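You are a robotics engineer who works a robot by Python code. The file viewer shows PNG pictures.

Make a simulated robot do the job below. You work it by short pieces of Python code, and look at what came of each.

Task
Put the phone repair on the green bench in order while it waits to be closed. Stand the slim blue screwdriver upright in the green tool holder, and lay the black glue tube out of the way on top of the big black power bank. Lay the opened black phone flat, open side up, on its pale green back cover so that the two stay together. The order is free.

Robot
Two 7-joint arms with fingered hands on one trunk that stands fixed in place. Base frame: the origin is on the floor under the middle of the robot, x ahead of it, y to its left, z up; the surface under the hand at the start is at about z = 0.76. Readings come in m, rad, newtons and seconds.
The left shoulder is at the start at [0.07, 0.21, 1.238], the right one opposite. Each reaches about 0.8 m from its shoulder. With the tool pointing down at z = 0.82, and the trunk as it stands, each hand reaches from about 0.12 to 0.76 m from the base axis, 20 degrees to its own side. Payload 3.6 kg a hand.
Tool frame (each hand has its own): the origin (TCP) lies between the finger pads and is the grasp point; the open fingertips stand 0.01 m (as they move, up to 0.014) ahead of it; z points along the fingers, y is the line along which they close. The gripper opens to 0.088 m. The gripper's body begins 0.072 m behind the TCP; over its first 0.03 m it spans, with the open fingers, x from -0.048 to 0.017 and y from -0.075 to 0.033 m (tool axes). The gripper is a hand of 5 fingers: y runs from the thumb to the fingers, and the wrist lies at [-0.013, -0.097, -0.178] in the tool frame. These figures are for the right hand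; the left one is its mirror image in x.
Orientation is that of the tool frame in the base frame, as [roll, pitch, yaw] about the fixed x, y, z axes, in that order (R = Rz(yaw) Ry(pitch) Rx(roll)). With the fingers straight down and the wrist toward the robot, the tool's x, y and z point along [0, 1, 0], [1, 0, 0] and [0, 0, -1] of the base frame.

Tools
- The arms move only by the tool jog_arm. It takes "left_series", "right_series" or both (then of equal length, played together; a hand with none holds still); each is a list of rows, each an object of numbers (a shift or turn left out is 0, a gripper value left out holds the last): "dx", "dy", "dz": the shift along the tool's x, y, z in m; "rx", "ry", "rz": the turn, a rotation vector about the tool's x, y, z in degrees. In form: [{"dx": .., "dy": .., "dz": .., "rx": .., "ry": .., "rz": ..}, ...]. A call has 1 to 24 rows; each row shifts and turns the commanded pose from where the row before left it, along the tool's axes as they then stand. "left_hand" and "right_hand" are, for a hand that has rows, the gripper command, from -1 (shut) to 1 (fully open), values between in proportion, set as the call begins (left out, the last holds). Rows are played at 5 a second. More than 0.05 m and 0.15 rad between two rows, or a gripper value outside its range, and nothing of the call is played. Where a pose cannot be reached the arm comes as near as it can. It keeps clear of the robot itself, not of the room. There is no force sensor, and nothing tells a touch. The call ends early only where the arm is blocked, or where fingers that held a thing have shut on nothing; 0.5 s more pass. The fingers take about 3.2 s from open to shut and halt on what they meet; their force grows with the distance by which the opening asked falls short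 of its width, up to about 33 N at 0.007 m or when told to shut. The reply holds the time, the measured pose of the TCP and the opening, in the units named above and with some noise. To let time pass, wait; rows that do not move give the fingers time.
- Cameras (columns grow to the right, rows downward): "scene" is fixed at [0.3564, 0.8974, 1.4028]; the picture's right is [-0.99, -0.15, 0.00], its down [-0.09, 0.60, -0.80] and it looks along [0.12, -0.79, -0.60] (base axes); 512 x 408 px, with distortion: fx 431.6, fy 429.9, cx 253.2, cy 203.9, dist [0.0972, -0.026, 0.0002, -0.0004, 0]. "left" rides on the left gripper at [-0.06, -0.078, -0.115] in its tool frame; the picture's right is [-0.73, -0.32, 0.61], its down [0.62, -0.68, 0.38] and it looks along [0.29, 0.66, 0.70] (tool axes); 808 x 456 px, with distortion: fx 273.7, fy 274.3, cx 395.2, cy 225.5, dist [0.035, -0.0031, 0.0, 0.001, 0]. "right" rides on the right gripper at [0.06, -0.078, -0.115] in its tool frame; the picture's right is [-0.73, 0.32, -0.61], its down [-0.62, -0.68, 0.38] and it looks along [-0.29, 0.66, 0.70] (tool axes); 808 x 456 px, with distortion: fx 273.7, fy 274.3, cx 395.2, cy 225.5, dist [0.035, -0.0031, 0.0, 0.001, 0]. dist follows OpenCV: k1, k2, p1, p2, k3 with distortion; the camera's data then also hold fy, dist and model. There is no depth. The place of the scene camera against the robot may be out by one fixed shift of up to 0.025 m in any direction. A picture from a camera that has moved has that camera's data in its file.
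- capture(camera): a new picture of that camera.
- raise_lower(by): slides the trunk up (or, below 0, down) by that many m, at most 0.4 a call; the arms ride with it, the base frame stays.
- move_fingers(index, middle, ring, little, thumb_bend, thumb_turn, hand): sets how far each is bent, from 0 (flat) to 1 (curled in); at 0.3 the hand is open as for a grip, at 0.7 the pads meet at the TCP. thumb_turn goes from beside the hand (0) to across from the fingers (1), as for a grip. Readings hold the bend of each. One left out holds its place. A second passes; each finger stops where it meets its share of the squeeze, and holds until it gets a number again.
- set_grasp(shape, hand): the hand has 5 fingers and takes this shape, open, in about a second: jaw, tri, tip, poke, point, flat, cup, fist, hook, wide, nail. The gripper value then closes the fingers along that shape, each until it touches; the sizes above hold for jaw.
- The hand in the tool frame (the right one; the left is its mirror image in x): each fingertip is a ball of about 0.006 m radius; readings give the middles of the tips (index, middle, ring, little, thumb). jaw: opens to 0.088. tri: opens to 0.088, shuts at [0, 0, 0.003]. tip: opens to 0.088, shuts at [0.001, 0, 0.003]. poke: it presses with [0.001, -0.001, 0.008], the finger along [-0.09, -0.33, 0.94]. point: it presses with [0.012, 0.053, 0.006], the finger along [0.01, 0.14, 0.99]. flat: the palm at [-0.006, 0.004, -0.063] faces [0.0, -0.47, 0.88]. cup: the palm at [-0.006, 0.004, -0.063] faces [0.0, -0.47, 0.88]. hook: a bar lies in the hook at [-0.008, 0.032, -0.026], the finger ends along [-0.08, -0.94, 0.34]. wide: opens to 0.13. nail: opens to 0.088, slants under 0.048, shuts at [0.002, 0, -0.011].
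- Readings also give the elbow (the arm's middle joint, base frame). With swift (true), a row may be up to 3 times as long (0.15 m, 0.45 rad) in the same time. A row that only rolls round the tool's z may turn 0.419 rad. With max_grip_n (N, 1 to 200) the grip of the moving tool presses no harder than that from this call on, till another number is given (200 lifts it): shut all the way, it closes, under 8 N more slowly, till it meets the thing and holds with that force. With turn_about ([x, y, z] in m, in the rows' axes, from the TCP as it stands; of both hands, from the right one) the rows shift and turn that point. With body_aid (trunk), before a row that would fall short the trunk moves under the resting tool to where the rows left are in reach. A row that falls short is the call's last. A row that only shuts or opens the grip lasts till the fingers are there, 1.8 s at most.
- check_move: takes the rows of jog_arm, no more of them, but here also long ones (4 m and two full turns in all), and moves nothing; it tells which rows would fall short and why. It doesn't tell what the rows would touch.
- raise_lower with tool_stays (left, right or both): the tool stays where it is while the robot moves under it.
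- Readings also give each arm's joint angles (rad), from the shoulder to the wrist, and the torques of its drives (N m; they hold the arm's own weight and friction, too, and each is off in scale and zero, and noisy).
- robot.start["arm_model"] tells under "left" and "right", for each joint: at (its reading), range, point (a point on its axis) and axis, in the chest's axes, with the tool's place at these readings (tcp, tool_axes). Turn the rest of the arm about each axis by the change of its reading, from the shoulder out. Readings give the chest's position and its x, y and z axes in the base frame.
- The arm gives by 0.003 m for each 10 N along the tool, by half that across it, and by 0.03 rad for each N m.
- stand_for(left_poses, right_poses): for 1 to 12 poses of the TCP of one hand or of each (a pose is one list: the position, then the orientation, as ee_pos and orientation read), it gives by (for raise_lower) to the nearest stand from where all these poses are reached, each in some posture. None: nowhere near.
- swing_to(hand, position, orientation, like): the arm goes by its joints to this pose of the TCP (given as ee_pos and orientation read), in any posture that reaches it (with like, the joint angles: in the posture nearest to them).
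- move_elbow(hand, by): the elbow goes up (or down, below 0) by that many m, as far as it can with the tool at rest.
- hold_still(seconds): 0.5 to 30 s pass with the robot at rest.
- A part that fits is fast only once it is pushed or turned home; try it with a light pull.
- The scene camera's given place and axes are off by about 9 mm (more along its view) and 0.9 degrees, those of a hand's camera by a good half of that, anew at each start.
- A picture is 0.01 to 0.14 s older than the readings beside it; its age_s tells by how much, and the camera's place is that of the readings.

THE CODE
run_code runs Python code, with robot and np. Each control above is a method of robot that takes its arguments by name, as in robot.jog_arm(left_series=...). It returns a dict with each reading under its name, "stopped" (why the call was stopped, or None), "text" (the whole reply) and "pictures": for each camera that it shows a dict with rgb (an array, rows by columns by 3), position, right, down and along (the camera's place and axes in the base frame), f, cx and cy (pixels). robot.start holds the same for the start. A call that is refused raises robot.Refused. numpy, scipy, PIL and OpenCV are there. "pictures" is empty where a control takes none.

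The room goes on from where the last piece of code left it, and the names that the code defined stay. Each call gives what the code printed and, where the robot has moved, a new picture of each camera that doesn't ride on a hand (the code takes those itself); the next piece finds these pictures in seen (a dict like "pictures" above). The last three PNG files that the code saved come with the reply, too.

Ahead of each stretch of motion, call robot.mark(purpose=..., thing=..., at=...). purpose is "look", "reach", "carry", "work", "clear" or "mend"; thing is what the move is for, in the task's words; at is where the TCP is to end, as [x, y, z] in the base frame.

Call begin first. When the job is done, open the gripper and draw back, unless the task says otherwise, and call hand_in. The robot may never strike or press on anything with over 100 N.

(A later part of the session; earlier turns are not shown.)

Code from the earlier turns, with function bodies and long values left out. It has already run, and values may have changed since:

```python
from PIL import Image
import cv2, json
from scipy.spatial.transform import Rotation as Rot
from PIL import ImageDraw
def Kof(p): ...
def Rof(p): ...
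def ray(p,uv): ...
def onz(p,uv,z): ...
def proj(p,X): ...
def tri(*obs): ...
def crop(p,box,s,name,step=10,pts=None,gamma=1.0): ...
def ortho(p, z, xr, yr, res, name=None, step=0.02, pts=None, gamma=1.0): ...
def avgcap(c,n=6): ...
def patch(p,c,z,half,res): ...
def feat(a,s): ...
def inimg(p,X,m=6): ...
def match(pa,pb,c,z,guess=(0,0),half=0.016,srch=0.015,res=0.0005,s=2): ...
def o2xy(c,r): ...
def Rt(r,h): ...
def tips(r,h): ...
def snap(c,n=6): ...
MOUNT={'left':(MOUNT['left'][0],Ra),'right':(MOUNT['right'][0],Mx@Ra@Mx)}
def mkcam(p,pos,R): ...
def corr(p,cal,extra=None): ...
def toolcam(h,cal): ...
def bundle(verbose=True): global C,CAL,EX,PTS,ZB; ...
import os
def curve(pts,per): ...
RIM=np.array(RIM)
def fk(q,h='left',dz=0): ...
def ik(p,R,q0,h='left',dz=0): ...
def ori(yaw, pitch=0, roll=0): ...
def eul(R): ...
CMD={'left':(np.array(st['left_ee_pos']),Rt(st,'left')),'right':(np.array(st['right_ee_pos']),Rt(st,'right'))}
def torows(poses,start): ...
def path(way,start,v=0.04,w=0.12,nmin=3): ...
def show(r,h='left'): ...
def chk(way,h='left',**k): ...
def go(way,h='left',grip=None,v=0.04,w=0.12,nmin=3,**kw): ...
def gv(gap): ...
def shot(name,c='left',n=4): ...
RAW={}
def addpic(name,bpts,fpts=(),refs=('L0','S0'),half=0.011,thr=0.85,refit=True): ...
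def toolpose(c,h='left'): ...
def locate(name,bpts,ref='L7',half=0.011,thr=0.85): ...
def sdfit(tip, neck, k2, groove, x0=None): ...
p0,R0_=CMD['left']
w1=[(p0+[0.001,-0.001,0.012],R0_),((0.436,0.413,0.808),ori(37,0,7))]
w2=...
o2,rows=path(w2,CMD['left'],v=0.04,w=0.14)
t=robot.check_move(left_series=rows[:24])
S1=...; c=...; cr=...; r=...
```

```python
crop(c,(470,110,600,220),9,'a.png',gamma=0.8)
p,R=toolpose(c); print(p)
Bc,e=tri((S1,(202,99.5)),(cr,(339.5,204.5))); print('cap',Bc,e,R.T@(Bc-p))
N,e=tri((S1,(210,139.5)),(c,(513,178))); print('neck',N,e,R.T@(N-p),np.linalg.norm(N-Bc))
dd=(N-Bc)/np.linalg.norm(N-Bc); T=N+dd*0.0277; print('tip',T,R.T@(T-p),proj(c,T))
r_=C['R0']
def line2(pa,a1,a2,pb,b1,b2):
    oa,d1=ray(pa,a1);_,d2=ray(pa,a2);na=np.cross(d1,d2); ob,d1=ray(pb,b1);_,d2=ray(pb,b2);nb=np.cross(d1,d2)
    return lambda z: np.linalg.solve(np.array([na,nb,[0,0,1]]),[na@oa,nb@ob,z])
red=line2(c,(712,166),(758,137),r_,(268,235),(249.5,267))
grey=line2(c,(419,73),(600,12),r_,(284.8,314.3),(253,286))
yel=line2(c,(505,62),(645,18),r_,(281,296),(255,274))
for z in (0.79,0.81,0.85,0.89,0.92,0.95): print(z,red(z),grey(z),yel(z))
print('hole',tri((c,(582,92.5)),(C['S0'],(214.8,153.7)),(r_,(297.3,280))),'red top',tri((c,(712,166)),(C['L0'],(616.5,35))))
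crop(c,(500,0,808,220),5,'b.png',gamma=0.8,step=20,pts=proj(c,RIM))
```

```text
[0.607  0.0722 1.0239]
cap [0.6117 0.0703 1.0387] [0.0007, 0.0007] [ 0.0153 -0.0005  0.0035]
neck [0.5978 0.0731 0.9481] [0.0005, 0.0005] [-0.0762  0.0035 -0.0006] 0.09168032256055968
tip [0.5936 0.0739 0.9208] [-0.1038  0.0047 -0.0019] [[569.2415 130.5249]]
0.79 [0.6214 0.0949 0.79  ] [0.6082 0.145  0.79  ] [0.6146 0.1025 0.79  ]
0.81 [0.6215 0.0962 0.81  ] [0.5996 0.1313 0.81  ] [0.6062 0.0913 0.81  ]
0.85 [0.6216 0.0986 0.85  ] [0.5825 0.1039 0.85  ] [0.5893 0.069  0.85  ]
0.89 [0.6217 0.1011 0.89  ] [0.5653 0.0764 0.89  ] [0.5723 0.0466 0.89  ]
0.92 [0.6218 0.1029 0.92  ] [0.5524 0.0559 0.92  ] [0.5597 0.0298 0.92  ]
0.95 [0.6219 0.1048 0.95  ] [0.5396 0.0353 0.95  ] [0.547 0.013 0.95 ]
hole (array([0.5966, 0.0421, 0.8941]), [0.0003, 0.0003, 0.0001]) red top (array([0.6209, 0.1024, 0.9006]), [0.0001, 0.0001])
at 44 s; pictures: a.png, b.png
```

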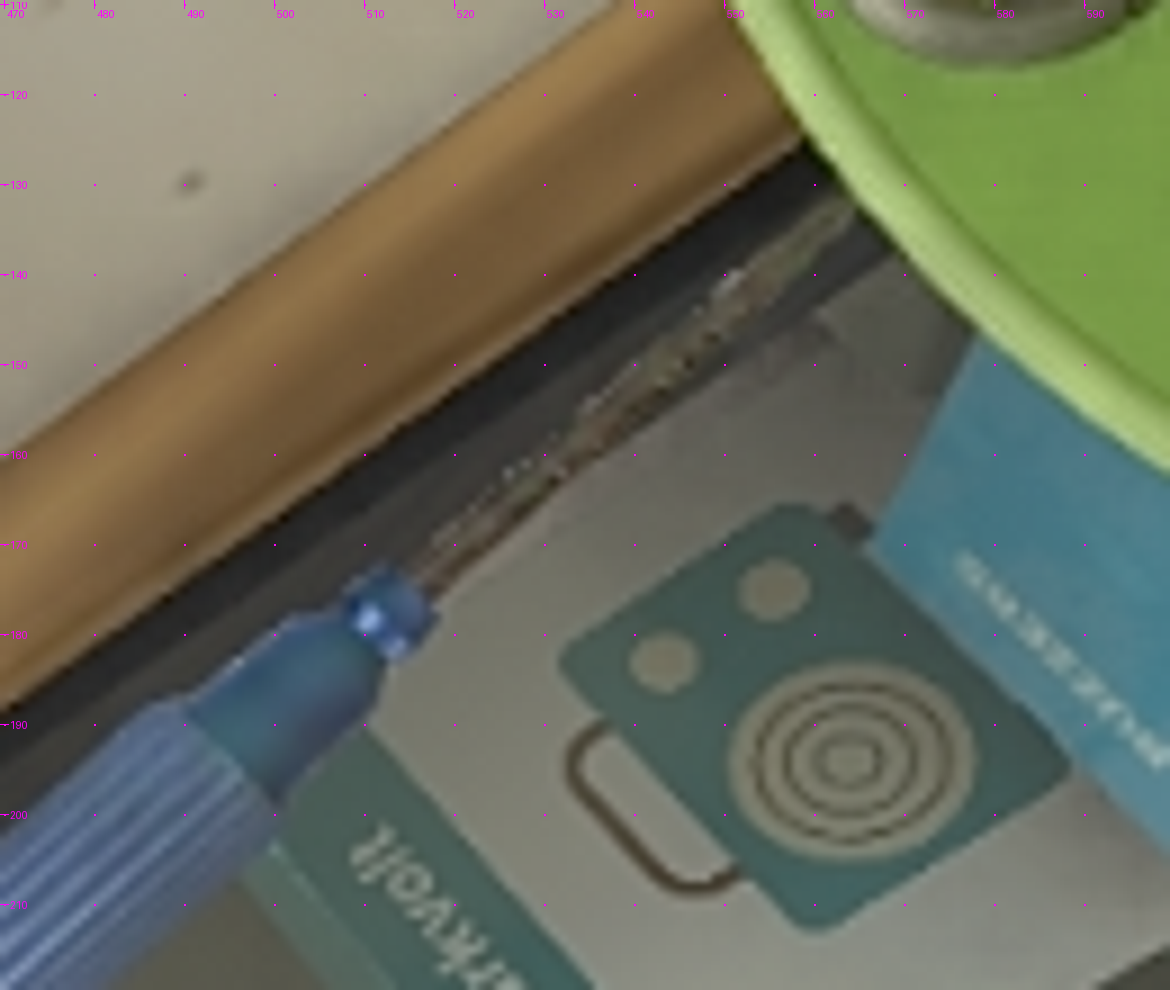

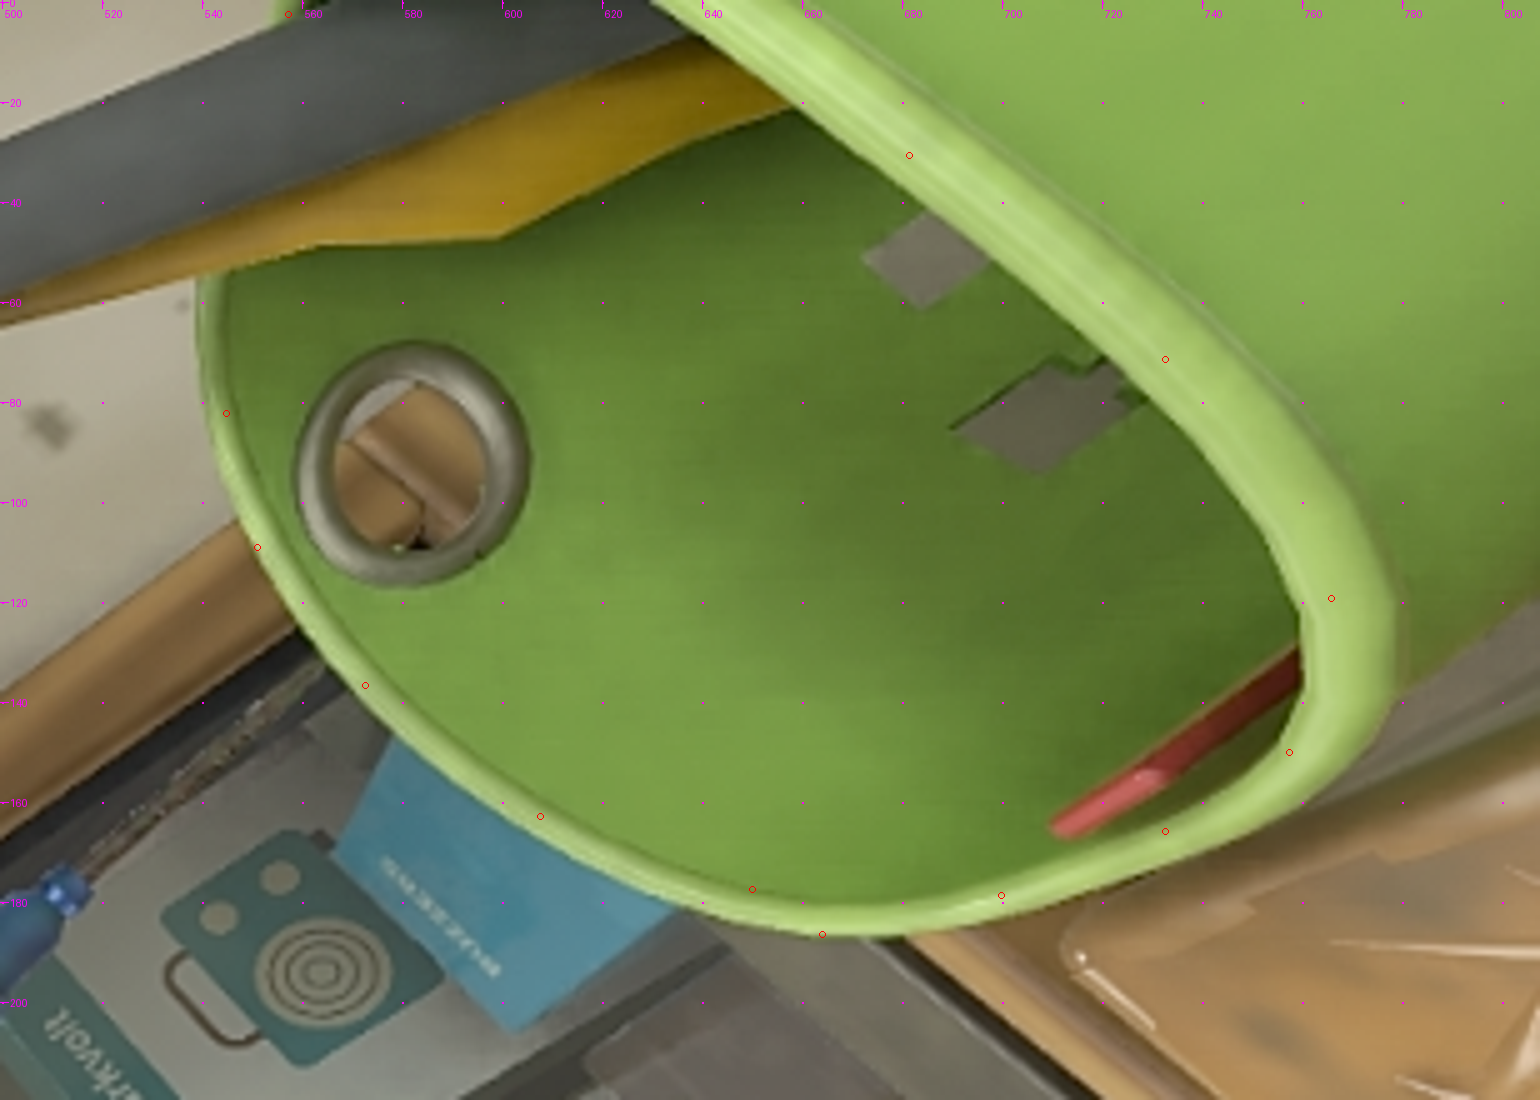

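```python
s=C['S0'];l=C['L0']
def lineN(*v):
    ns=[];bs=[]
    for pa,a1,a2 in v:
        o,d1=ray(pa,a1);_,d2=ray(pa,a2);n=np.cross(d1,d2);n/=np.linalg.norm(n);ns.append(n);bs.append(n@o)
    ns=np.array(ns);bs=np.array(bs)
    return lambda z: np.r_[np.linalg.lstsq(ns[:,:2],bs-ns[:,2]*z,rcond=None)[0],z]
grey=lineN((s,(238,133.5),(228,160)),(r_,(284.8,314.3),(253,286)),(l,(708,0),(687,27)))
yel=lineN((s,(230.5,145),(222.3,163)),(r_,(281,296),(255,274)),(l,(693.5,11),(674.5,35)))
red=lineN((c,(712,166),(758,134)),(r_,(268,235),(249.5,267)),(l,(616.5,35),(619.5,46)))
HC=np.array([0.594,0.072]); ha=np.radians(39); HU=np.array([np.cos(ha),np.sin(ha)]); HV=np.array([np.sin(ha),-np.cos(ha)])
hl=lambda X:np.array([(X[:2]-HC)@HU,(X[:2]-HC)@HV,X[2]]).round(3)
for z in (0.79,0.81,0.85,0.89,0.92,0.95): print(hl(red(z)),hl(grey(z)),hl(yel(z)))
print('rim',[tuple(map(float,hl(X))) for X in RIM])
print('foot',[tuple(map(float,hl(onz(l,uv,0.783)))) for uv in [(624,95),(630,100),(650,99.5),(670,95),(680,89),(684.5,75)]])
print('back wall marks',hl(tri((c,(685,51.5)),(r_,(274.5,276)),(l,(662.8,34.3)))[0]),hl(tri((c,(707,83)),(r_,(278,258.5)),(l,(645.7,36)))[0]))
print('grey top',tri((c,(419,73)),(s,(238,133.5)),(r_,(284.8,314.3))),'bristle',tri((c,(423,112)),(s,(232.5,127.5))),tri((c,(484,96)),(s,(228,140))))
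print('now',hl(T),hl(Bc))
```

```text
[ 0.028 -0.004  0.79 ] [ 0.015 -0.012  0.79 ] [0.019 0.005 0.79 ]
[ 0.03  -0.005  0.81 ] [ 0.006 -0.012  0.81 ] [0.01  0.005 0.81 ]
[ 0.035 -0.005  0.85 ] [-0.013 -0.012  0.85 ] [-0.01   0.004  0.85 ]
[ 0.039 -0.005  0.89 ] [-0.031 -0.012  0.89 ] [-0.029  0.002  0.89 ]
[ 0.043 -0.006  0.92 ] [-0.045 -0.012  0.92 ] [-0.044  0.001  0.92 ]
[ 0.046 -0.006  0.95 ] [-0.058 -0.012  0.95 ] [-0.059  0.     0.95 ]
rim [(0.043, -0.005, 0.896), (0.042, -0.017, 0.897), (0.035, -0.026, 0.896), (0.02, -0.03, 0.895), (0.002, -0.03, 0.895), (-0.018, -0.03, 0.895), (-0.032, -0.027, 0.895), (-0.04, -0.018, 0.892), (-0.044, -0.011, 0.896), (-0.034, 0.025, 0.902), (-0.021, 0.028, 0.907), (-0.002, 0.03, 0.908), (0.018, 0.031, 0.905), (0.034, 0.029, 0.898), (0.04, 0.019, 0.902), (0.043, 0.007, 0.898)]
foot [(0.033, -0.011, 0.783), (0.023, -0.023, 0.783), (-0.002, -0.028, 0.783), (-0.023, -0.025, 0.783), (-0.033, -0.016, 0.783), (-0.034, 0.009, 0.783)]
back wall marks [-0.003  0.008  0.868] [0.015 0.011 0.871]
grey top (array([0.5397, 0.0433, 0.9533]), [0.0013, 0.0013, 0.0004]) bristle (array([0.555 , 0.0329, 0.961 ]), [0.0003, 0.0003]) (array([0.5653, 0.0431, 0.9338]), [0.001, 0.001])
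now [ 0.001 -0.002  0.921] [0.013 0.012 1.039]
at 44 s; pictures: none, as the robot has not moved
```

```python
pc,Rc=CMD['left']; off=p-pc; TIPT=Rc.T@(T-p); CAPT=Rc.T@(Bc-p)
Rf=ori(-130,0,88.5)@Rot.from_euler('z',-2,degrees=True).as_matrix()
def tcp_for_tip(a,b,z,R_): return np.r_[HC+a*HU+b*HV,z]-R_@TIPT-off
pf=tcp_for_tip(0.016,0.013,0.832,Rf)
print(pf,'cap',hl(pf+off+Rf@CAPT),'tips',[hl(pf+off+Rf@np.array(t)) for t in r['left_fingertips']],'cam',pf+Rf@MOUNT['left'][0])
Rm_=ori(-127,0,87.5)@Rot.from_euler('z',-1.5,degrees=True).as_matrix()
way=[(tcp_for_tip(0.014,0.010,0.885,Rm_),Rm_),(pf,Rf)]
o,rows=path(way,CMD['left'],v=0.012,w=0.06)
print(np.array([hl(a+off+b@TIPT) for a,b in o]))
t=robot.check_move(left_series=rows); print(t['text'])
cp=hl(pf+off+Rf@CAPT)
if t['text'].startswith('every') and 0.022<cp[0]<0.03 and 0.016<cp[1]<0.024:
    r=go(way,v=0.012,w=0.06)
    c=shot('L19'); Image.fromarray((255*(c['rgb']/255.)**0.8).astype(np.uint8)).resize((1616,912),Image.LANCZOS).save('l.png')
    cr=shot('R2','right'); crop(cr,(180,190,340,340),8,'b.png',gamma=0.7)
    S1=shot('S14','scene'); crop(S1,(160,100,290,230),9,'c.png',gamma=0.7,pts=proj(S1,tips(r,'left')))
    print([hl(x) for x in tips(r,'left')])
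```

```text
[0.6253 0.0749 0.9337] cap [0.026 0.02  0.951] tips [array([0.018, 0.02 , 0.927]), array([0.019, 0.021, 0.943]), array([ 0.019, -0.037,  0.958]), array([ 0.02 , -0.042,  0.967]), array([0.033, 0.016, 0.934])] cam [0.5847 0.2079 0.8741]
[[ 0.003 -0.     0.917]
 [ 0.006  0.003  0.91 ]
 [ 0.011  0.007  0.9  ]
 [ 0.014  0.009  0.889]
 [ 0.015  0.011  0.877]
 [ 0.015  0.012  0.866]
 [ 0.016  0.013  0.854]
 [ 0.016  0.013  0.843]
 [ 0.016  0.013  0.836]
 [ 0.016  0.013  0.832]]
every row is in reach
left fingertips at the last pose, as now bent (base frame): [[0.621, 0.068, 0.927], [0.622, 0.068, 0.943], [0.586, 0.113, 0.957], [0.583, 0.117, 0.967], [0.63, 0.08, 0.934]]
t 46.7 stopped None pos [0.6244, 0.0746, 0.9336] err [-0.0009 -0.0003 -0.0001] roterr [0.004 0.004 0.003] gap 0.003 chest [0.003, 0.0007, 1.2375]
 bend [0.68, 0.67, 1.0, 1.0, 0.68, 1.0] tips [[-0.0075, 0.0078, 0.0043], [0.0076, 0.0084, 0.0037], [0.0209, -0.0036, -0.0536], [0.0297, -0.0051, -0.0582], [-0.0002, -0.0082, 0.0019]]
 q [0.897, 0.536, -1.265, 0.942, -0.176, 0.986, -0.414] tq [14.02, 2.59, 3.94, 2.84, 0.5, 0.25, 0.06] elbow [0.2924, 0.3441, 1.0723]
[array([0.018, 0.023, 0.926]), array([0.018, 0.023, 0.941]), array([ 0.019, -0.036,  0.956]), array([ 0.02 , -0.04 ,  0.965]), array([0.034, 0.017, 0.933])]
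at 47 s; pictures: scene, l.png, b.png, c.png
```

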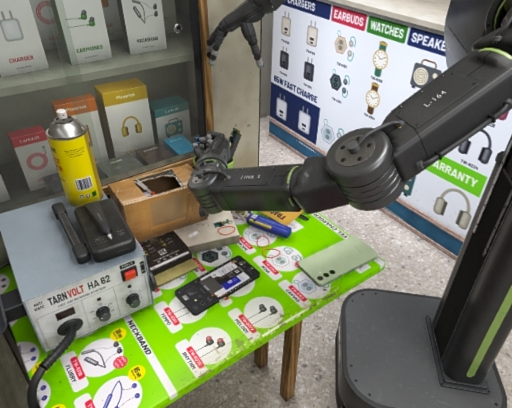

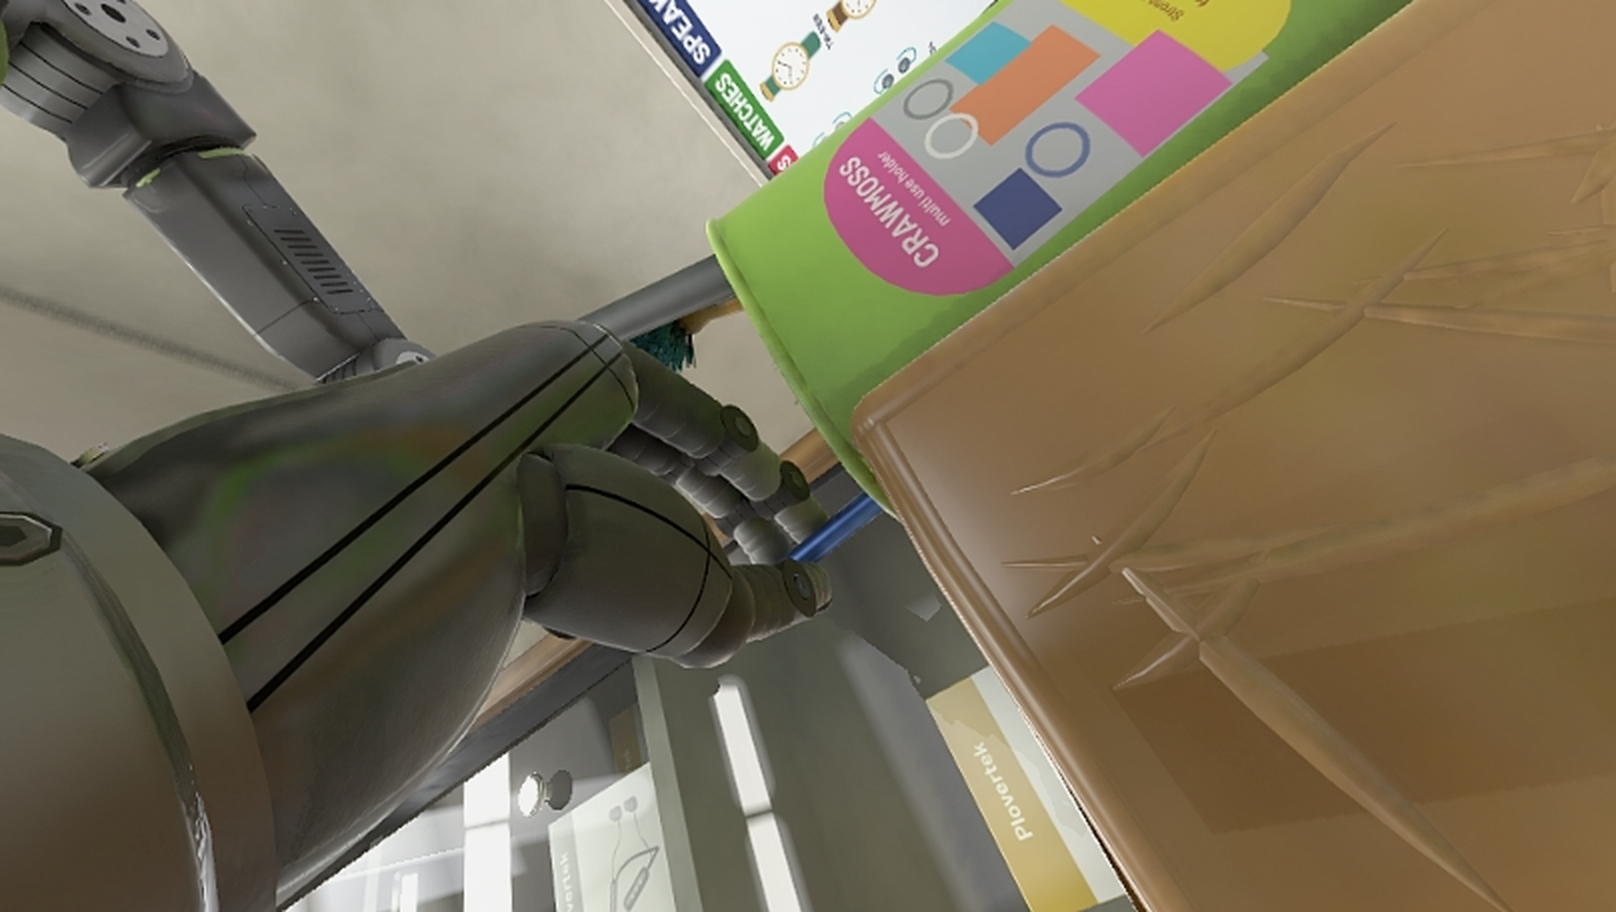

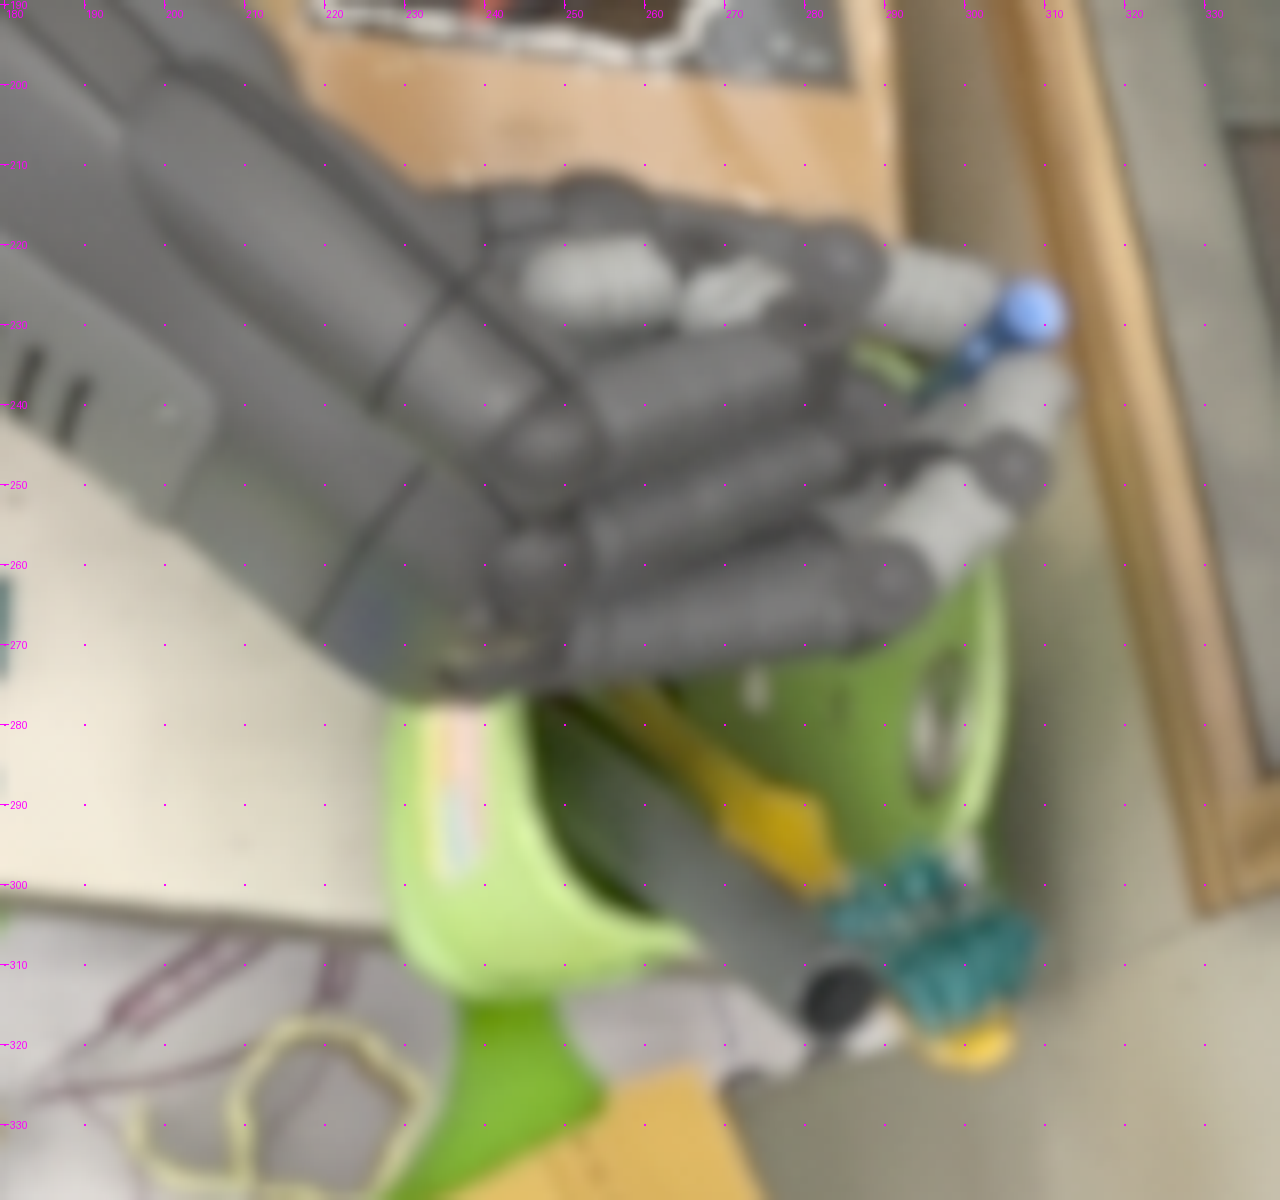

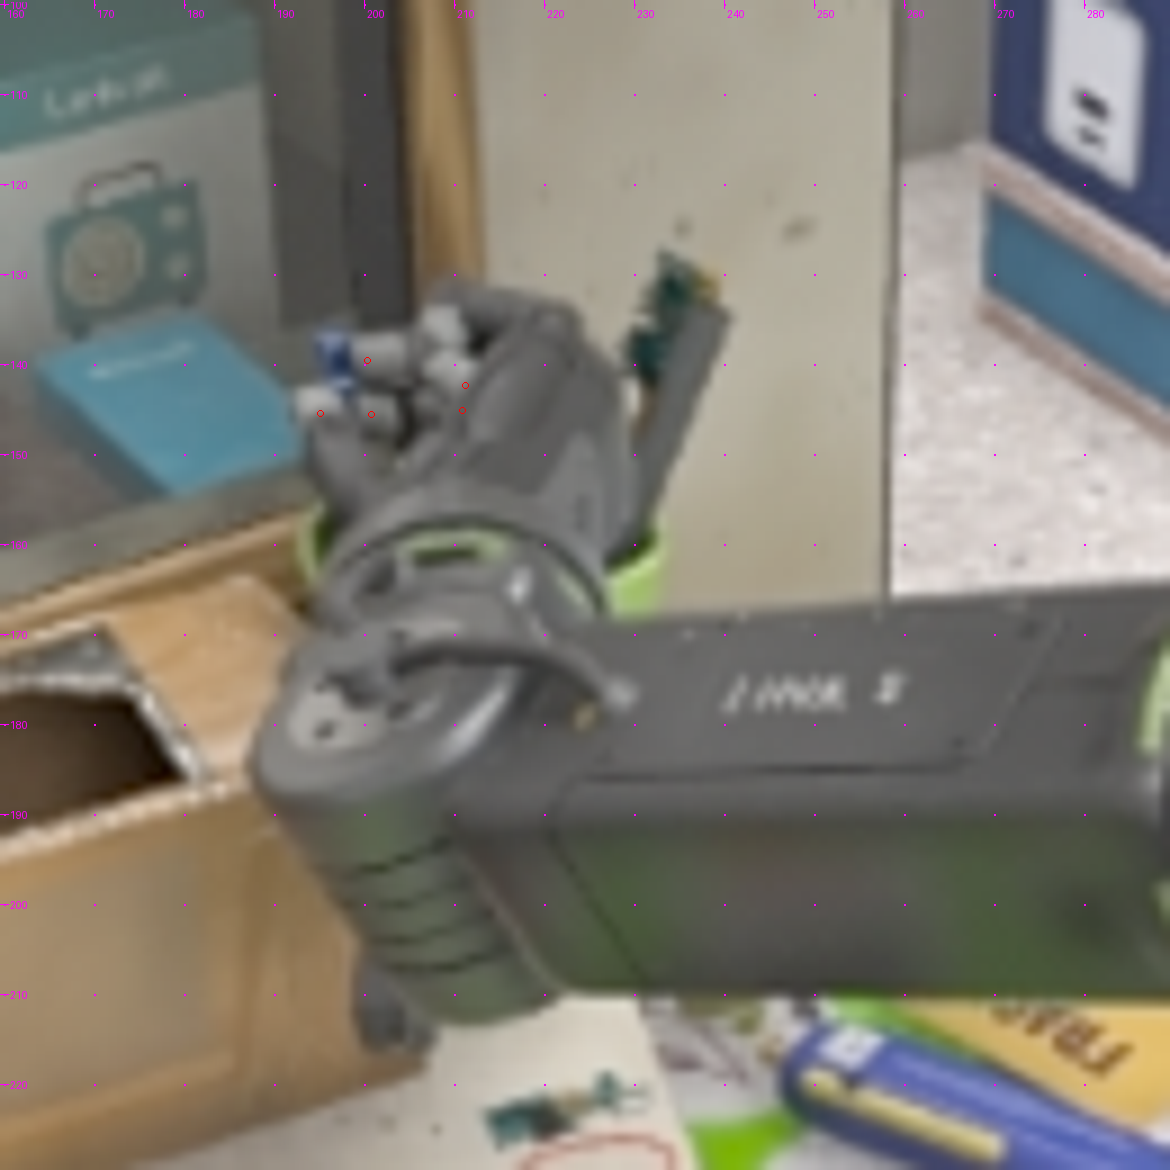

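```python
p,R=toolpose(c); print(p)
Bc,e=tri((S1,(196.5,137.3)),(cr,(308.3,228.5))); print('cap',hl(Bc),e,R.T@(Bc-p))
a=Image.new('RGB',(1600,800))
for i,n in enumerate(['L18','L19']):
    crop(RAW[n],(355,220,455,320),8,'t.png',gamma=0.55); a.paste(Image.open('t.png'),(800*i,0))
os.remove('t.png');a.save('a.png')
print('label orange',tri((c,(512.5,41.5)),(s,(219.7,186.5)),(l,(651.5,74))), 'box corner',tri((c,(430,208)),(s,(205.3,181.7)),(r_,(213,232))))
```

```text
[0.6248 0.0755 0.9348]
cap [0.028 0.021 0.95 ] [0.0001, 0.0001] [ 0.0156 -0.      0.0041]
label orange (array([0.5751, 0.0929, 0.8374]), [0.0005, 0.001, 0.0005]) box corner (array([0.5937, 0.1468, 0.8845]), [0.0001, 0.0004, 0.0005])
at 47 s; pictures: a.png
```

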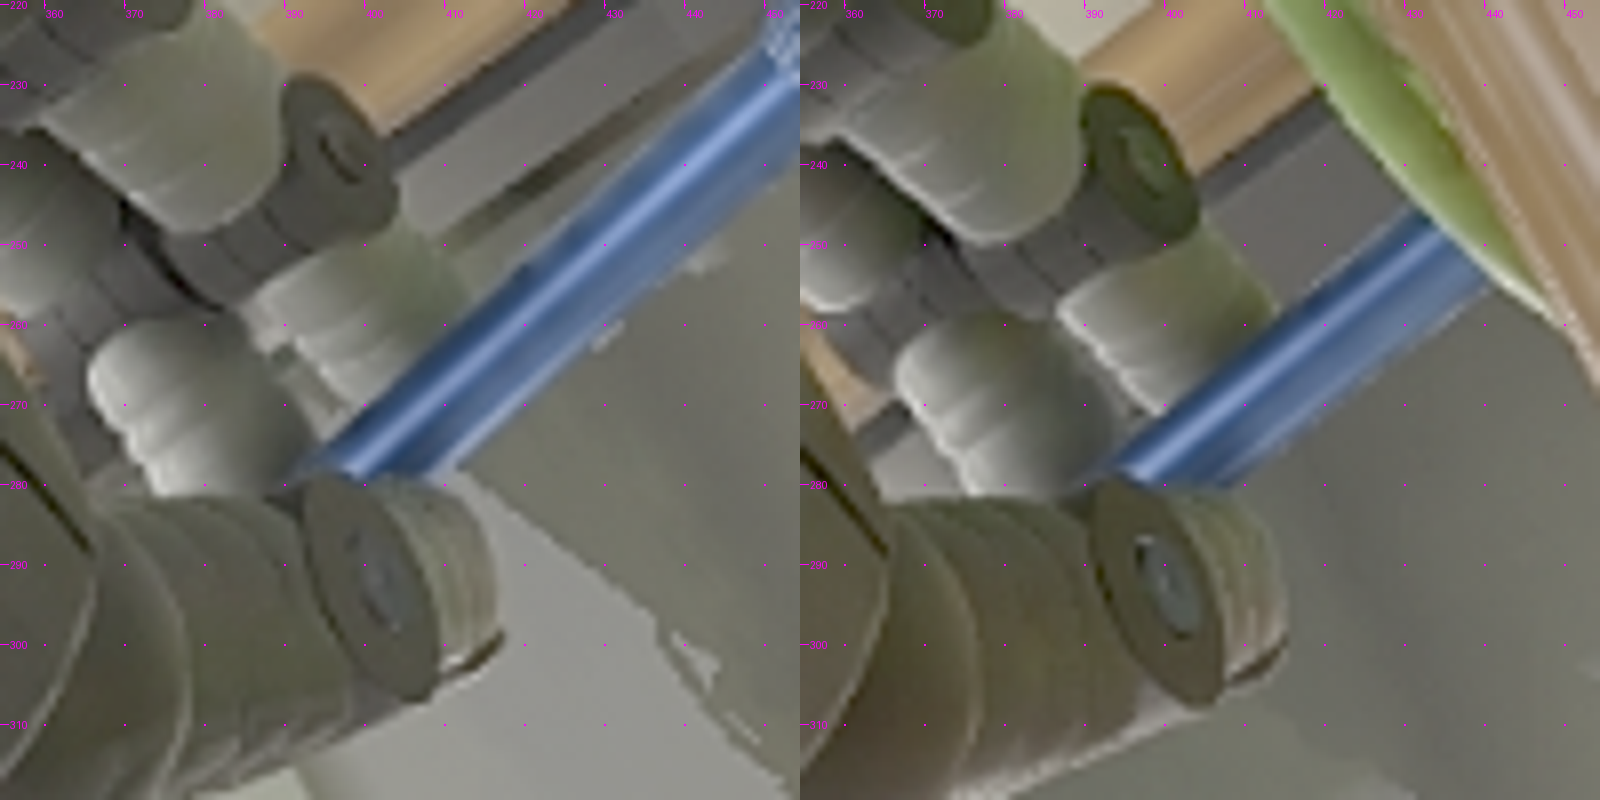

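```python
ln=lineN((c,(400.5,279),(436,251)),(cr,(308.3,228.5),(295.5,238.5)))
print([hl(ln(z)) for z in (0.95,0.92,0.832)])
o,d1=ray(c,(400.5,279));_,d2=ray(c,(436,251));n=np.cross(d1,d2);n/=np.linalg.norm(n)
pts=[]
for b in (0.008,0.014,0.022):
    X0=np.r_[HC+b*HV,0.832]; a_=-(n@(X0-o))/(n@np.r_[HU,0]); X=X0+a_*np.r_[HU,0]; print(hl(X))
    pts+=list(proj(cr,[Bc+(X-Bc)*t for t in (0.15,0.3)]))
crop(cr,(280,215,325,255),24,'b.png',gamma=0.6,pts=pts,step=5)
```

```text
[array([0.027, 0.021, 0.95 ]), array([0.027, 0.017, 0.92 ]), array([0.025, 0.007, 0.832])]
[0.025 0.008 0.832]
[0.022 0.014 0.832]
[0.019 0.022 0.832]
at 47 s; pictures: b.png
```

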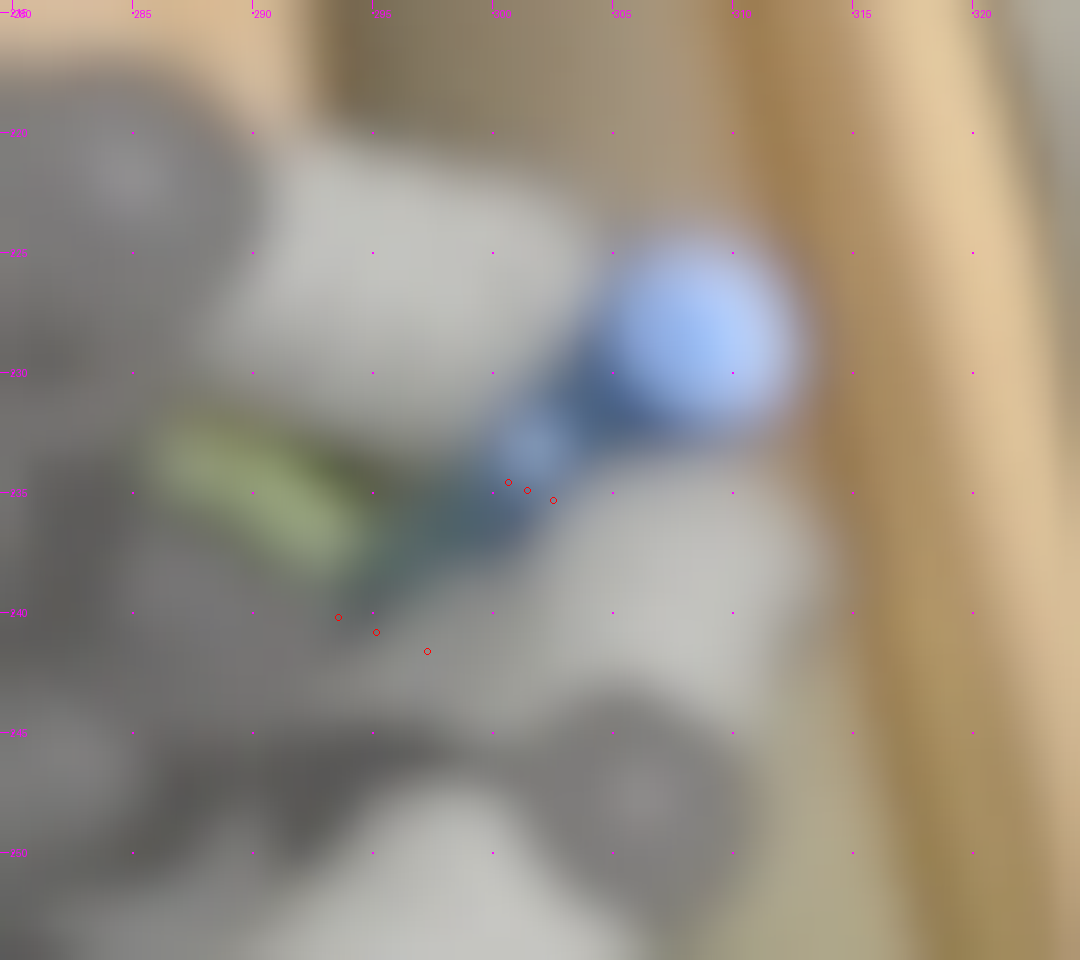

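```python
pc,Rc=CMD['left']
r=go([(pc+np.r_[-0.004*HU-0.001*HV,-0.014],Rc)],v=0.007)
print([hl(x) for x in tips(r,'left')])
robot.mark(purpose='clear',thing='slim blue screwdriver',at=[0.59,0.11,0.97])
r=robot.jog_arm(left_series=[{'dz':0}],left_hand=gv(0.018)); show(r)
c=shot('L20'); crop(c,(280,100,560,360),4,'a.png',gamma=0.7,step=20)
cr=shot('R3','right'); crop(cr,(180,190,340,340),8,'b.png',gamma=0.7)
S1=shot('S15','scene'); crop(S1,(160,100,290,230),9,'c.png',gamma=0.7)
```

```text
t 47.8 stopped None pos [0.6201, 0.0728, 0.9211] err [-0.0014 -0.0003  0.0014] roterr [0.004 0.004 0.003] gap 0.0028 chest [0.003, 0.0007, 1.2375]
 bend [0.68, 0.68, 1.0, 1.0, 0.68, 1.0] tips [[-0.0075, 0.0078, 0.0043], [0.0072, 0.008, 0.0031], [0.0209, -0.0036, -0.0536], [0.0297, -0.0051, -0.0582], [-0.0002, -0.0082, 0.0019]]
 q [0.873, 0.513, -1.26, 0.909, -0.178, 1.0, -0.443] tq [14.28, 1.82, 3.89, 2.64, 0.51, 0.31, 0.0] elbow [0.2896, 0.3386, 1.0637]
[array([0.014, 0.021, 0.914]), array([0.014, 0.021, 0.928]), array([ 0.015, -0.037,  0.944]), array([ 0.016, -0.042,  0.952]), array([0.029, 0.016, 0.921])]
t 49.7 stopped None pos [0.6201, 0.0727, 0.9212] err [-0.0014 -0.0004  0.0015] roterr [0.003 0.004 0.004] gap 0.0161 chest [0.003, 0.0007, 1.2375]
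 bend [0.61, 0.62, 0.96, 0.97, 0.62, 1.0] tips [[-0.0086, 0.0145, 0.0044], [0.0063, 0.0147, 0.0038], [0.0209, -0.0057, -0.047], [0.0301, -0.007, -0.053], [0.0001, -0.016, 0.0026]]
 q [0.874, 0.513, -1.26, 0.909, -0.178, 1.0, -0.443] tq [14.3, 2.49, 3.81, 2.71, 0.5, 0.34, 0.01] elbow [0.2896, 0.3386, 1.0637]
at 50 s; pictures: scene, a.png, b.png, c.png
```

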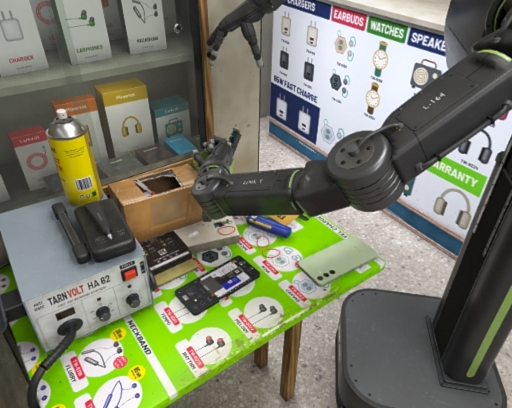

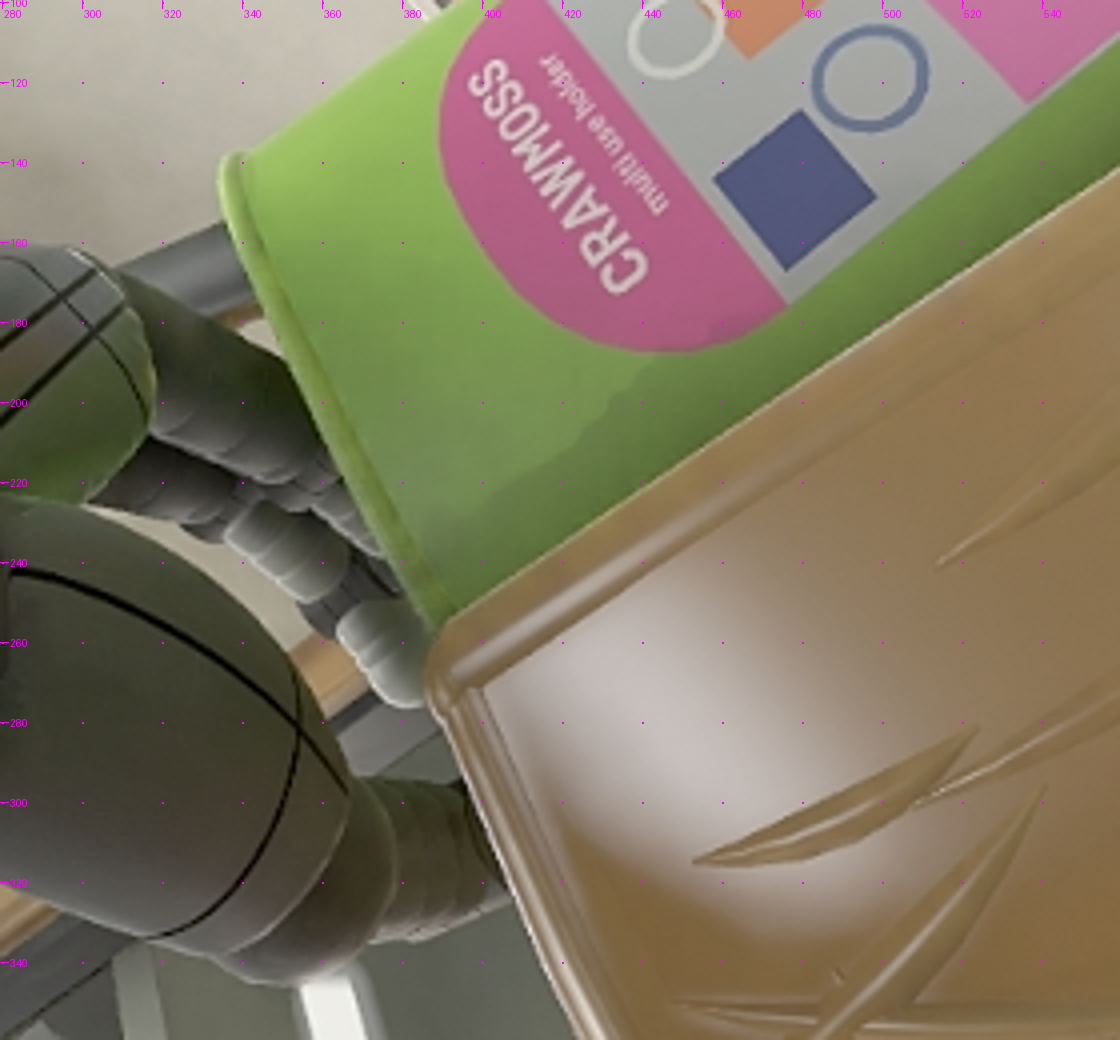

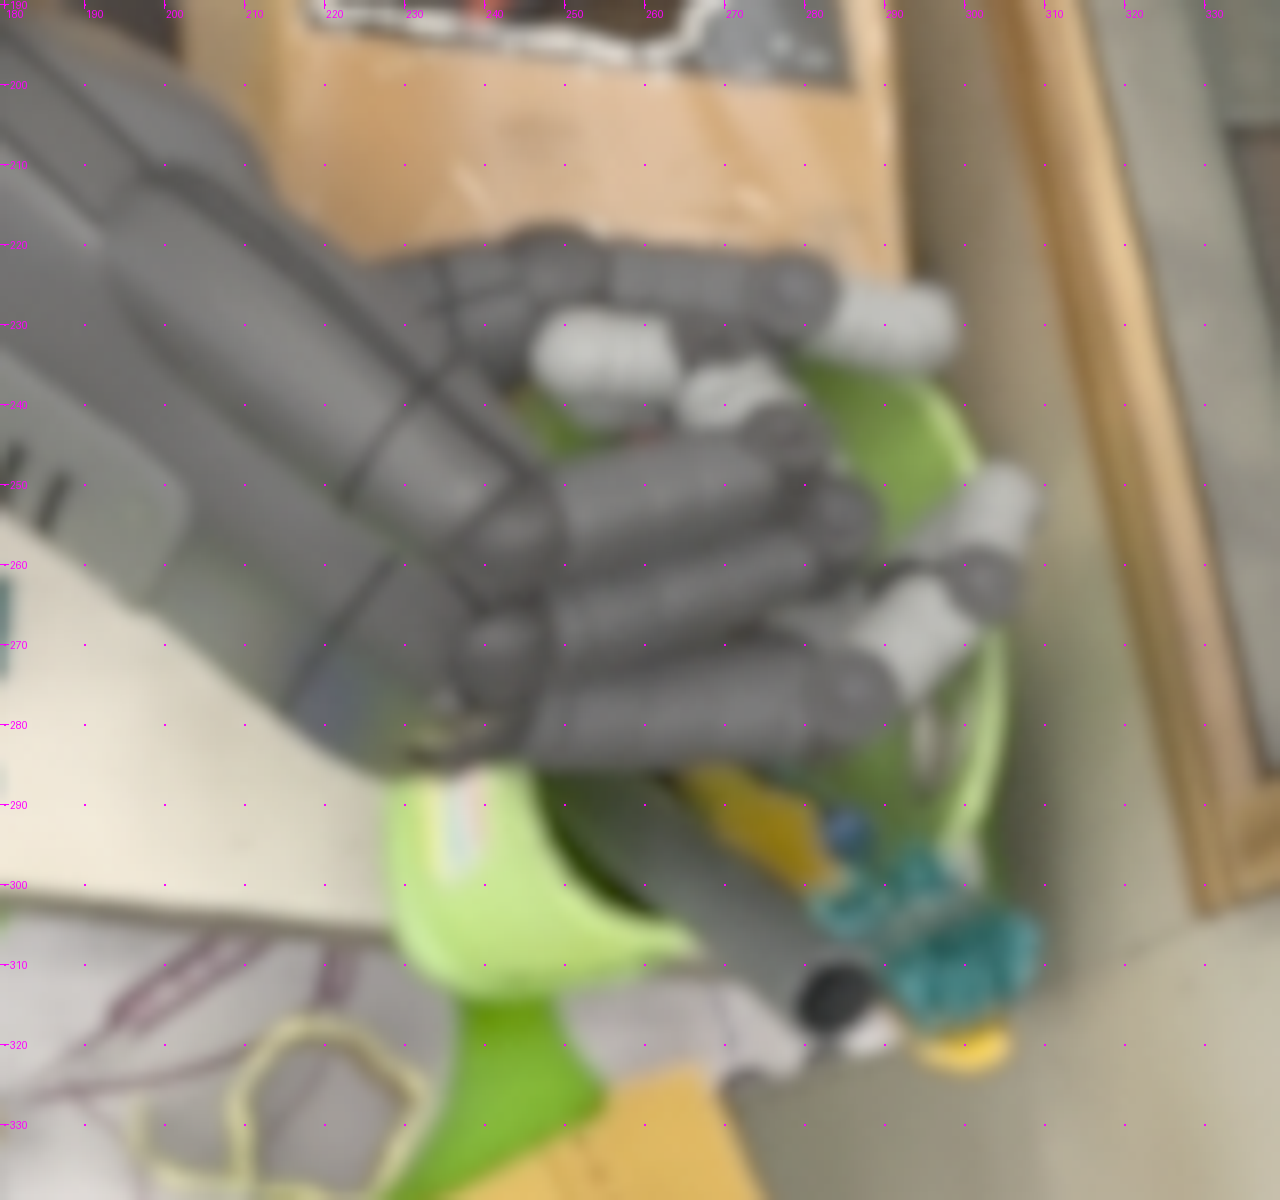

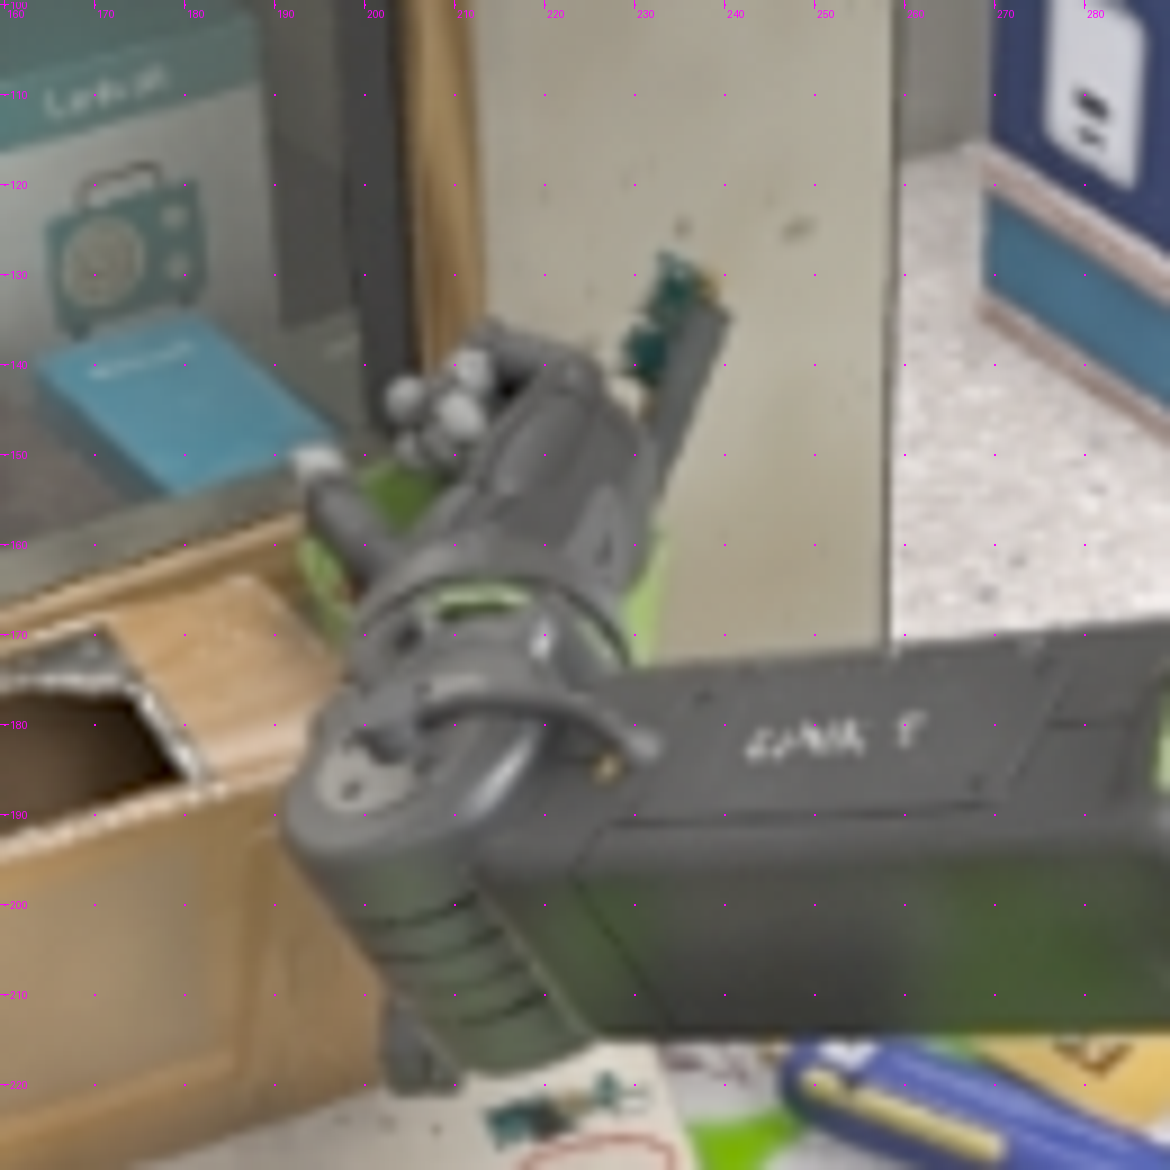

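```python
def rortho(p,z,cen,ang,hl_,hw,res,gamma=0.8):
    # image right = along ang, image up = ang+90
    U=np.array([np.cos(np.radians(ang)),np.sin(np.radians(ang))]);V=np.array([-U[1],U[0]])
    a=np.arange(-hl_,hl_,res);b=np.arange(hw,-hw,-res);A_,B_=np.meshgrid(a,b)
    XY=np.array(cen)[:2]+A_.reshape(-1,1)*U+B_.reshape(-1,1)*V
    uv=proj(p,np.c_[XY,np.full(len(XY),z)]).astype(np.float32)
    im=Image.fromarray(cv2.remap((255*(p['rgb']/255.)**gamma).astype(np.uint8),uv[:,0].reshape(A_.shape),uv[:,1].reshape(A_.shape),cv2.INTER_CUBIC)); d=ImageDraw.Draw(im)
    for x in np.arange(-0.2,0.2,0.01):
        X=(x+hl_)/res; d.text((X-6,2),'%d'%round(x*1000),fill=(255,0,255))
        for y in np.arange(-0.2,0.2,0.01):
            Y=(hw-y)/res; d.line([X-2,Y,X+2,Y],fill=(255,0,255)); d.line([X,Y-2,X,Y+2],fill=(255,0,255))
    for y in np.arange(-0.2,0.2,0.01): d.text((2,(hw-y)/res-5),'%d'%round(y*1000),fill=(255,0,255))
    return im
def stack(ims,name):
    a=Image.new('RGB',(max(i.width for i in ims),sum(i.height for i in ims)));y=0
    for i in ims:a.paste(i,(0,y));y+=i.height
    a.save(name)
PC=(0.532,0.319)
stack([rortho(C[n],0.7655,PC,48.6,0.1,0.06,0.0002) for n in ('L7','L0')],'a.png')
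stack([rortho(C[n],0.7655,PC,48.6,0.1,0.06,0.0002) for n in ('L1','R0')],'b.png')
stack([rortho(C[n],0.7665,(0.297,0.211),42.8,0.1,0.06,0.0002,1.2) for n in ('S0','L0')],'c.png')
for z in (0.885,0.89,0.895,0.9): print(hl(onz(cr,(285,293),z)))
```

```text
[-0.029  0.013  0.885]
[-0.03   0.011  0.89 ]
[-0.031  0.009  0.895]
[-0.031  0.008  0.9  ]
at 50 s; pictures: a.png, b.png, c.png
```

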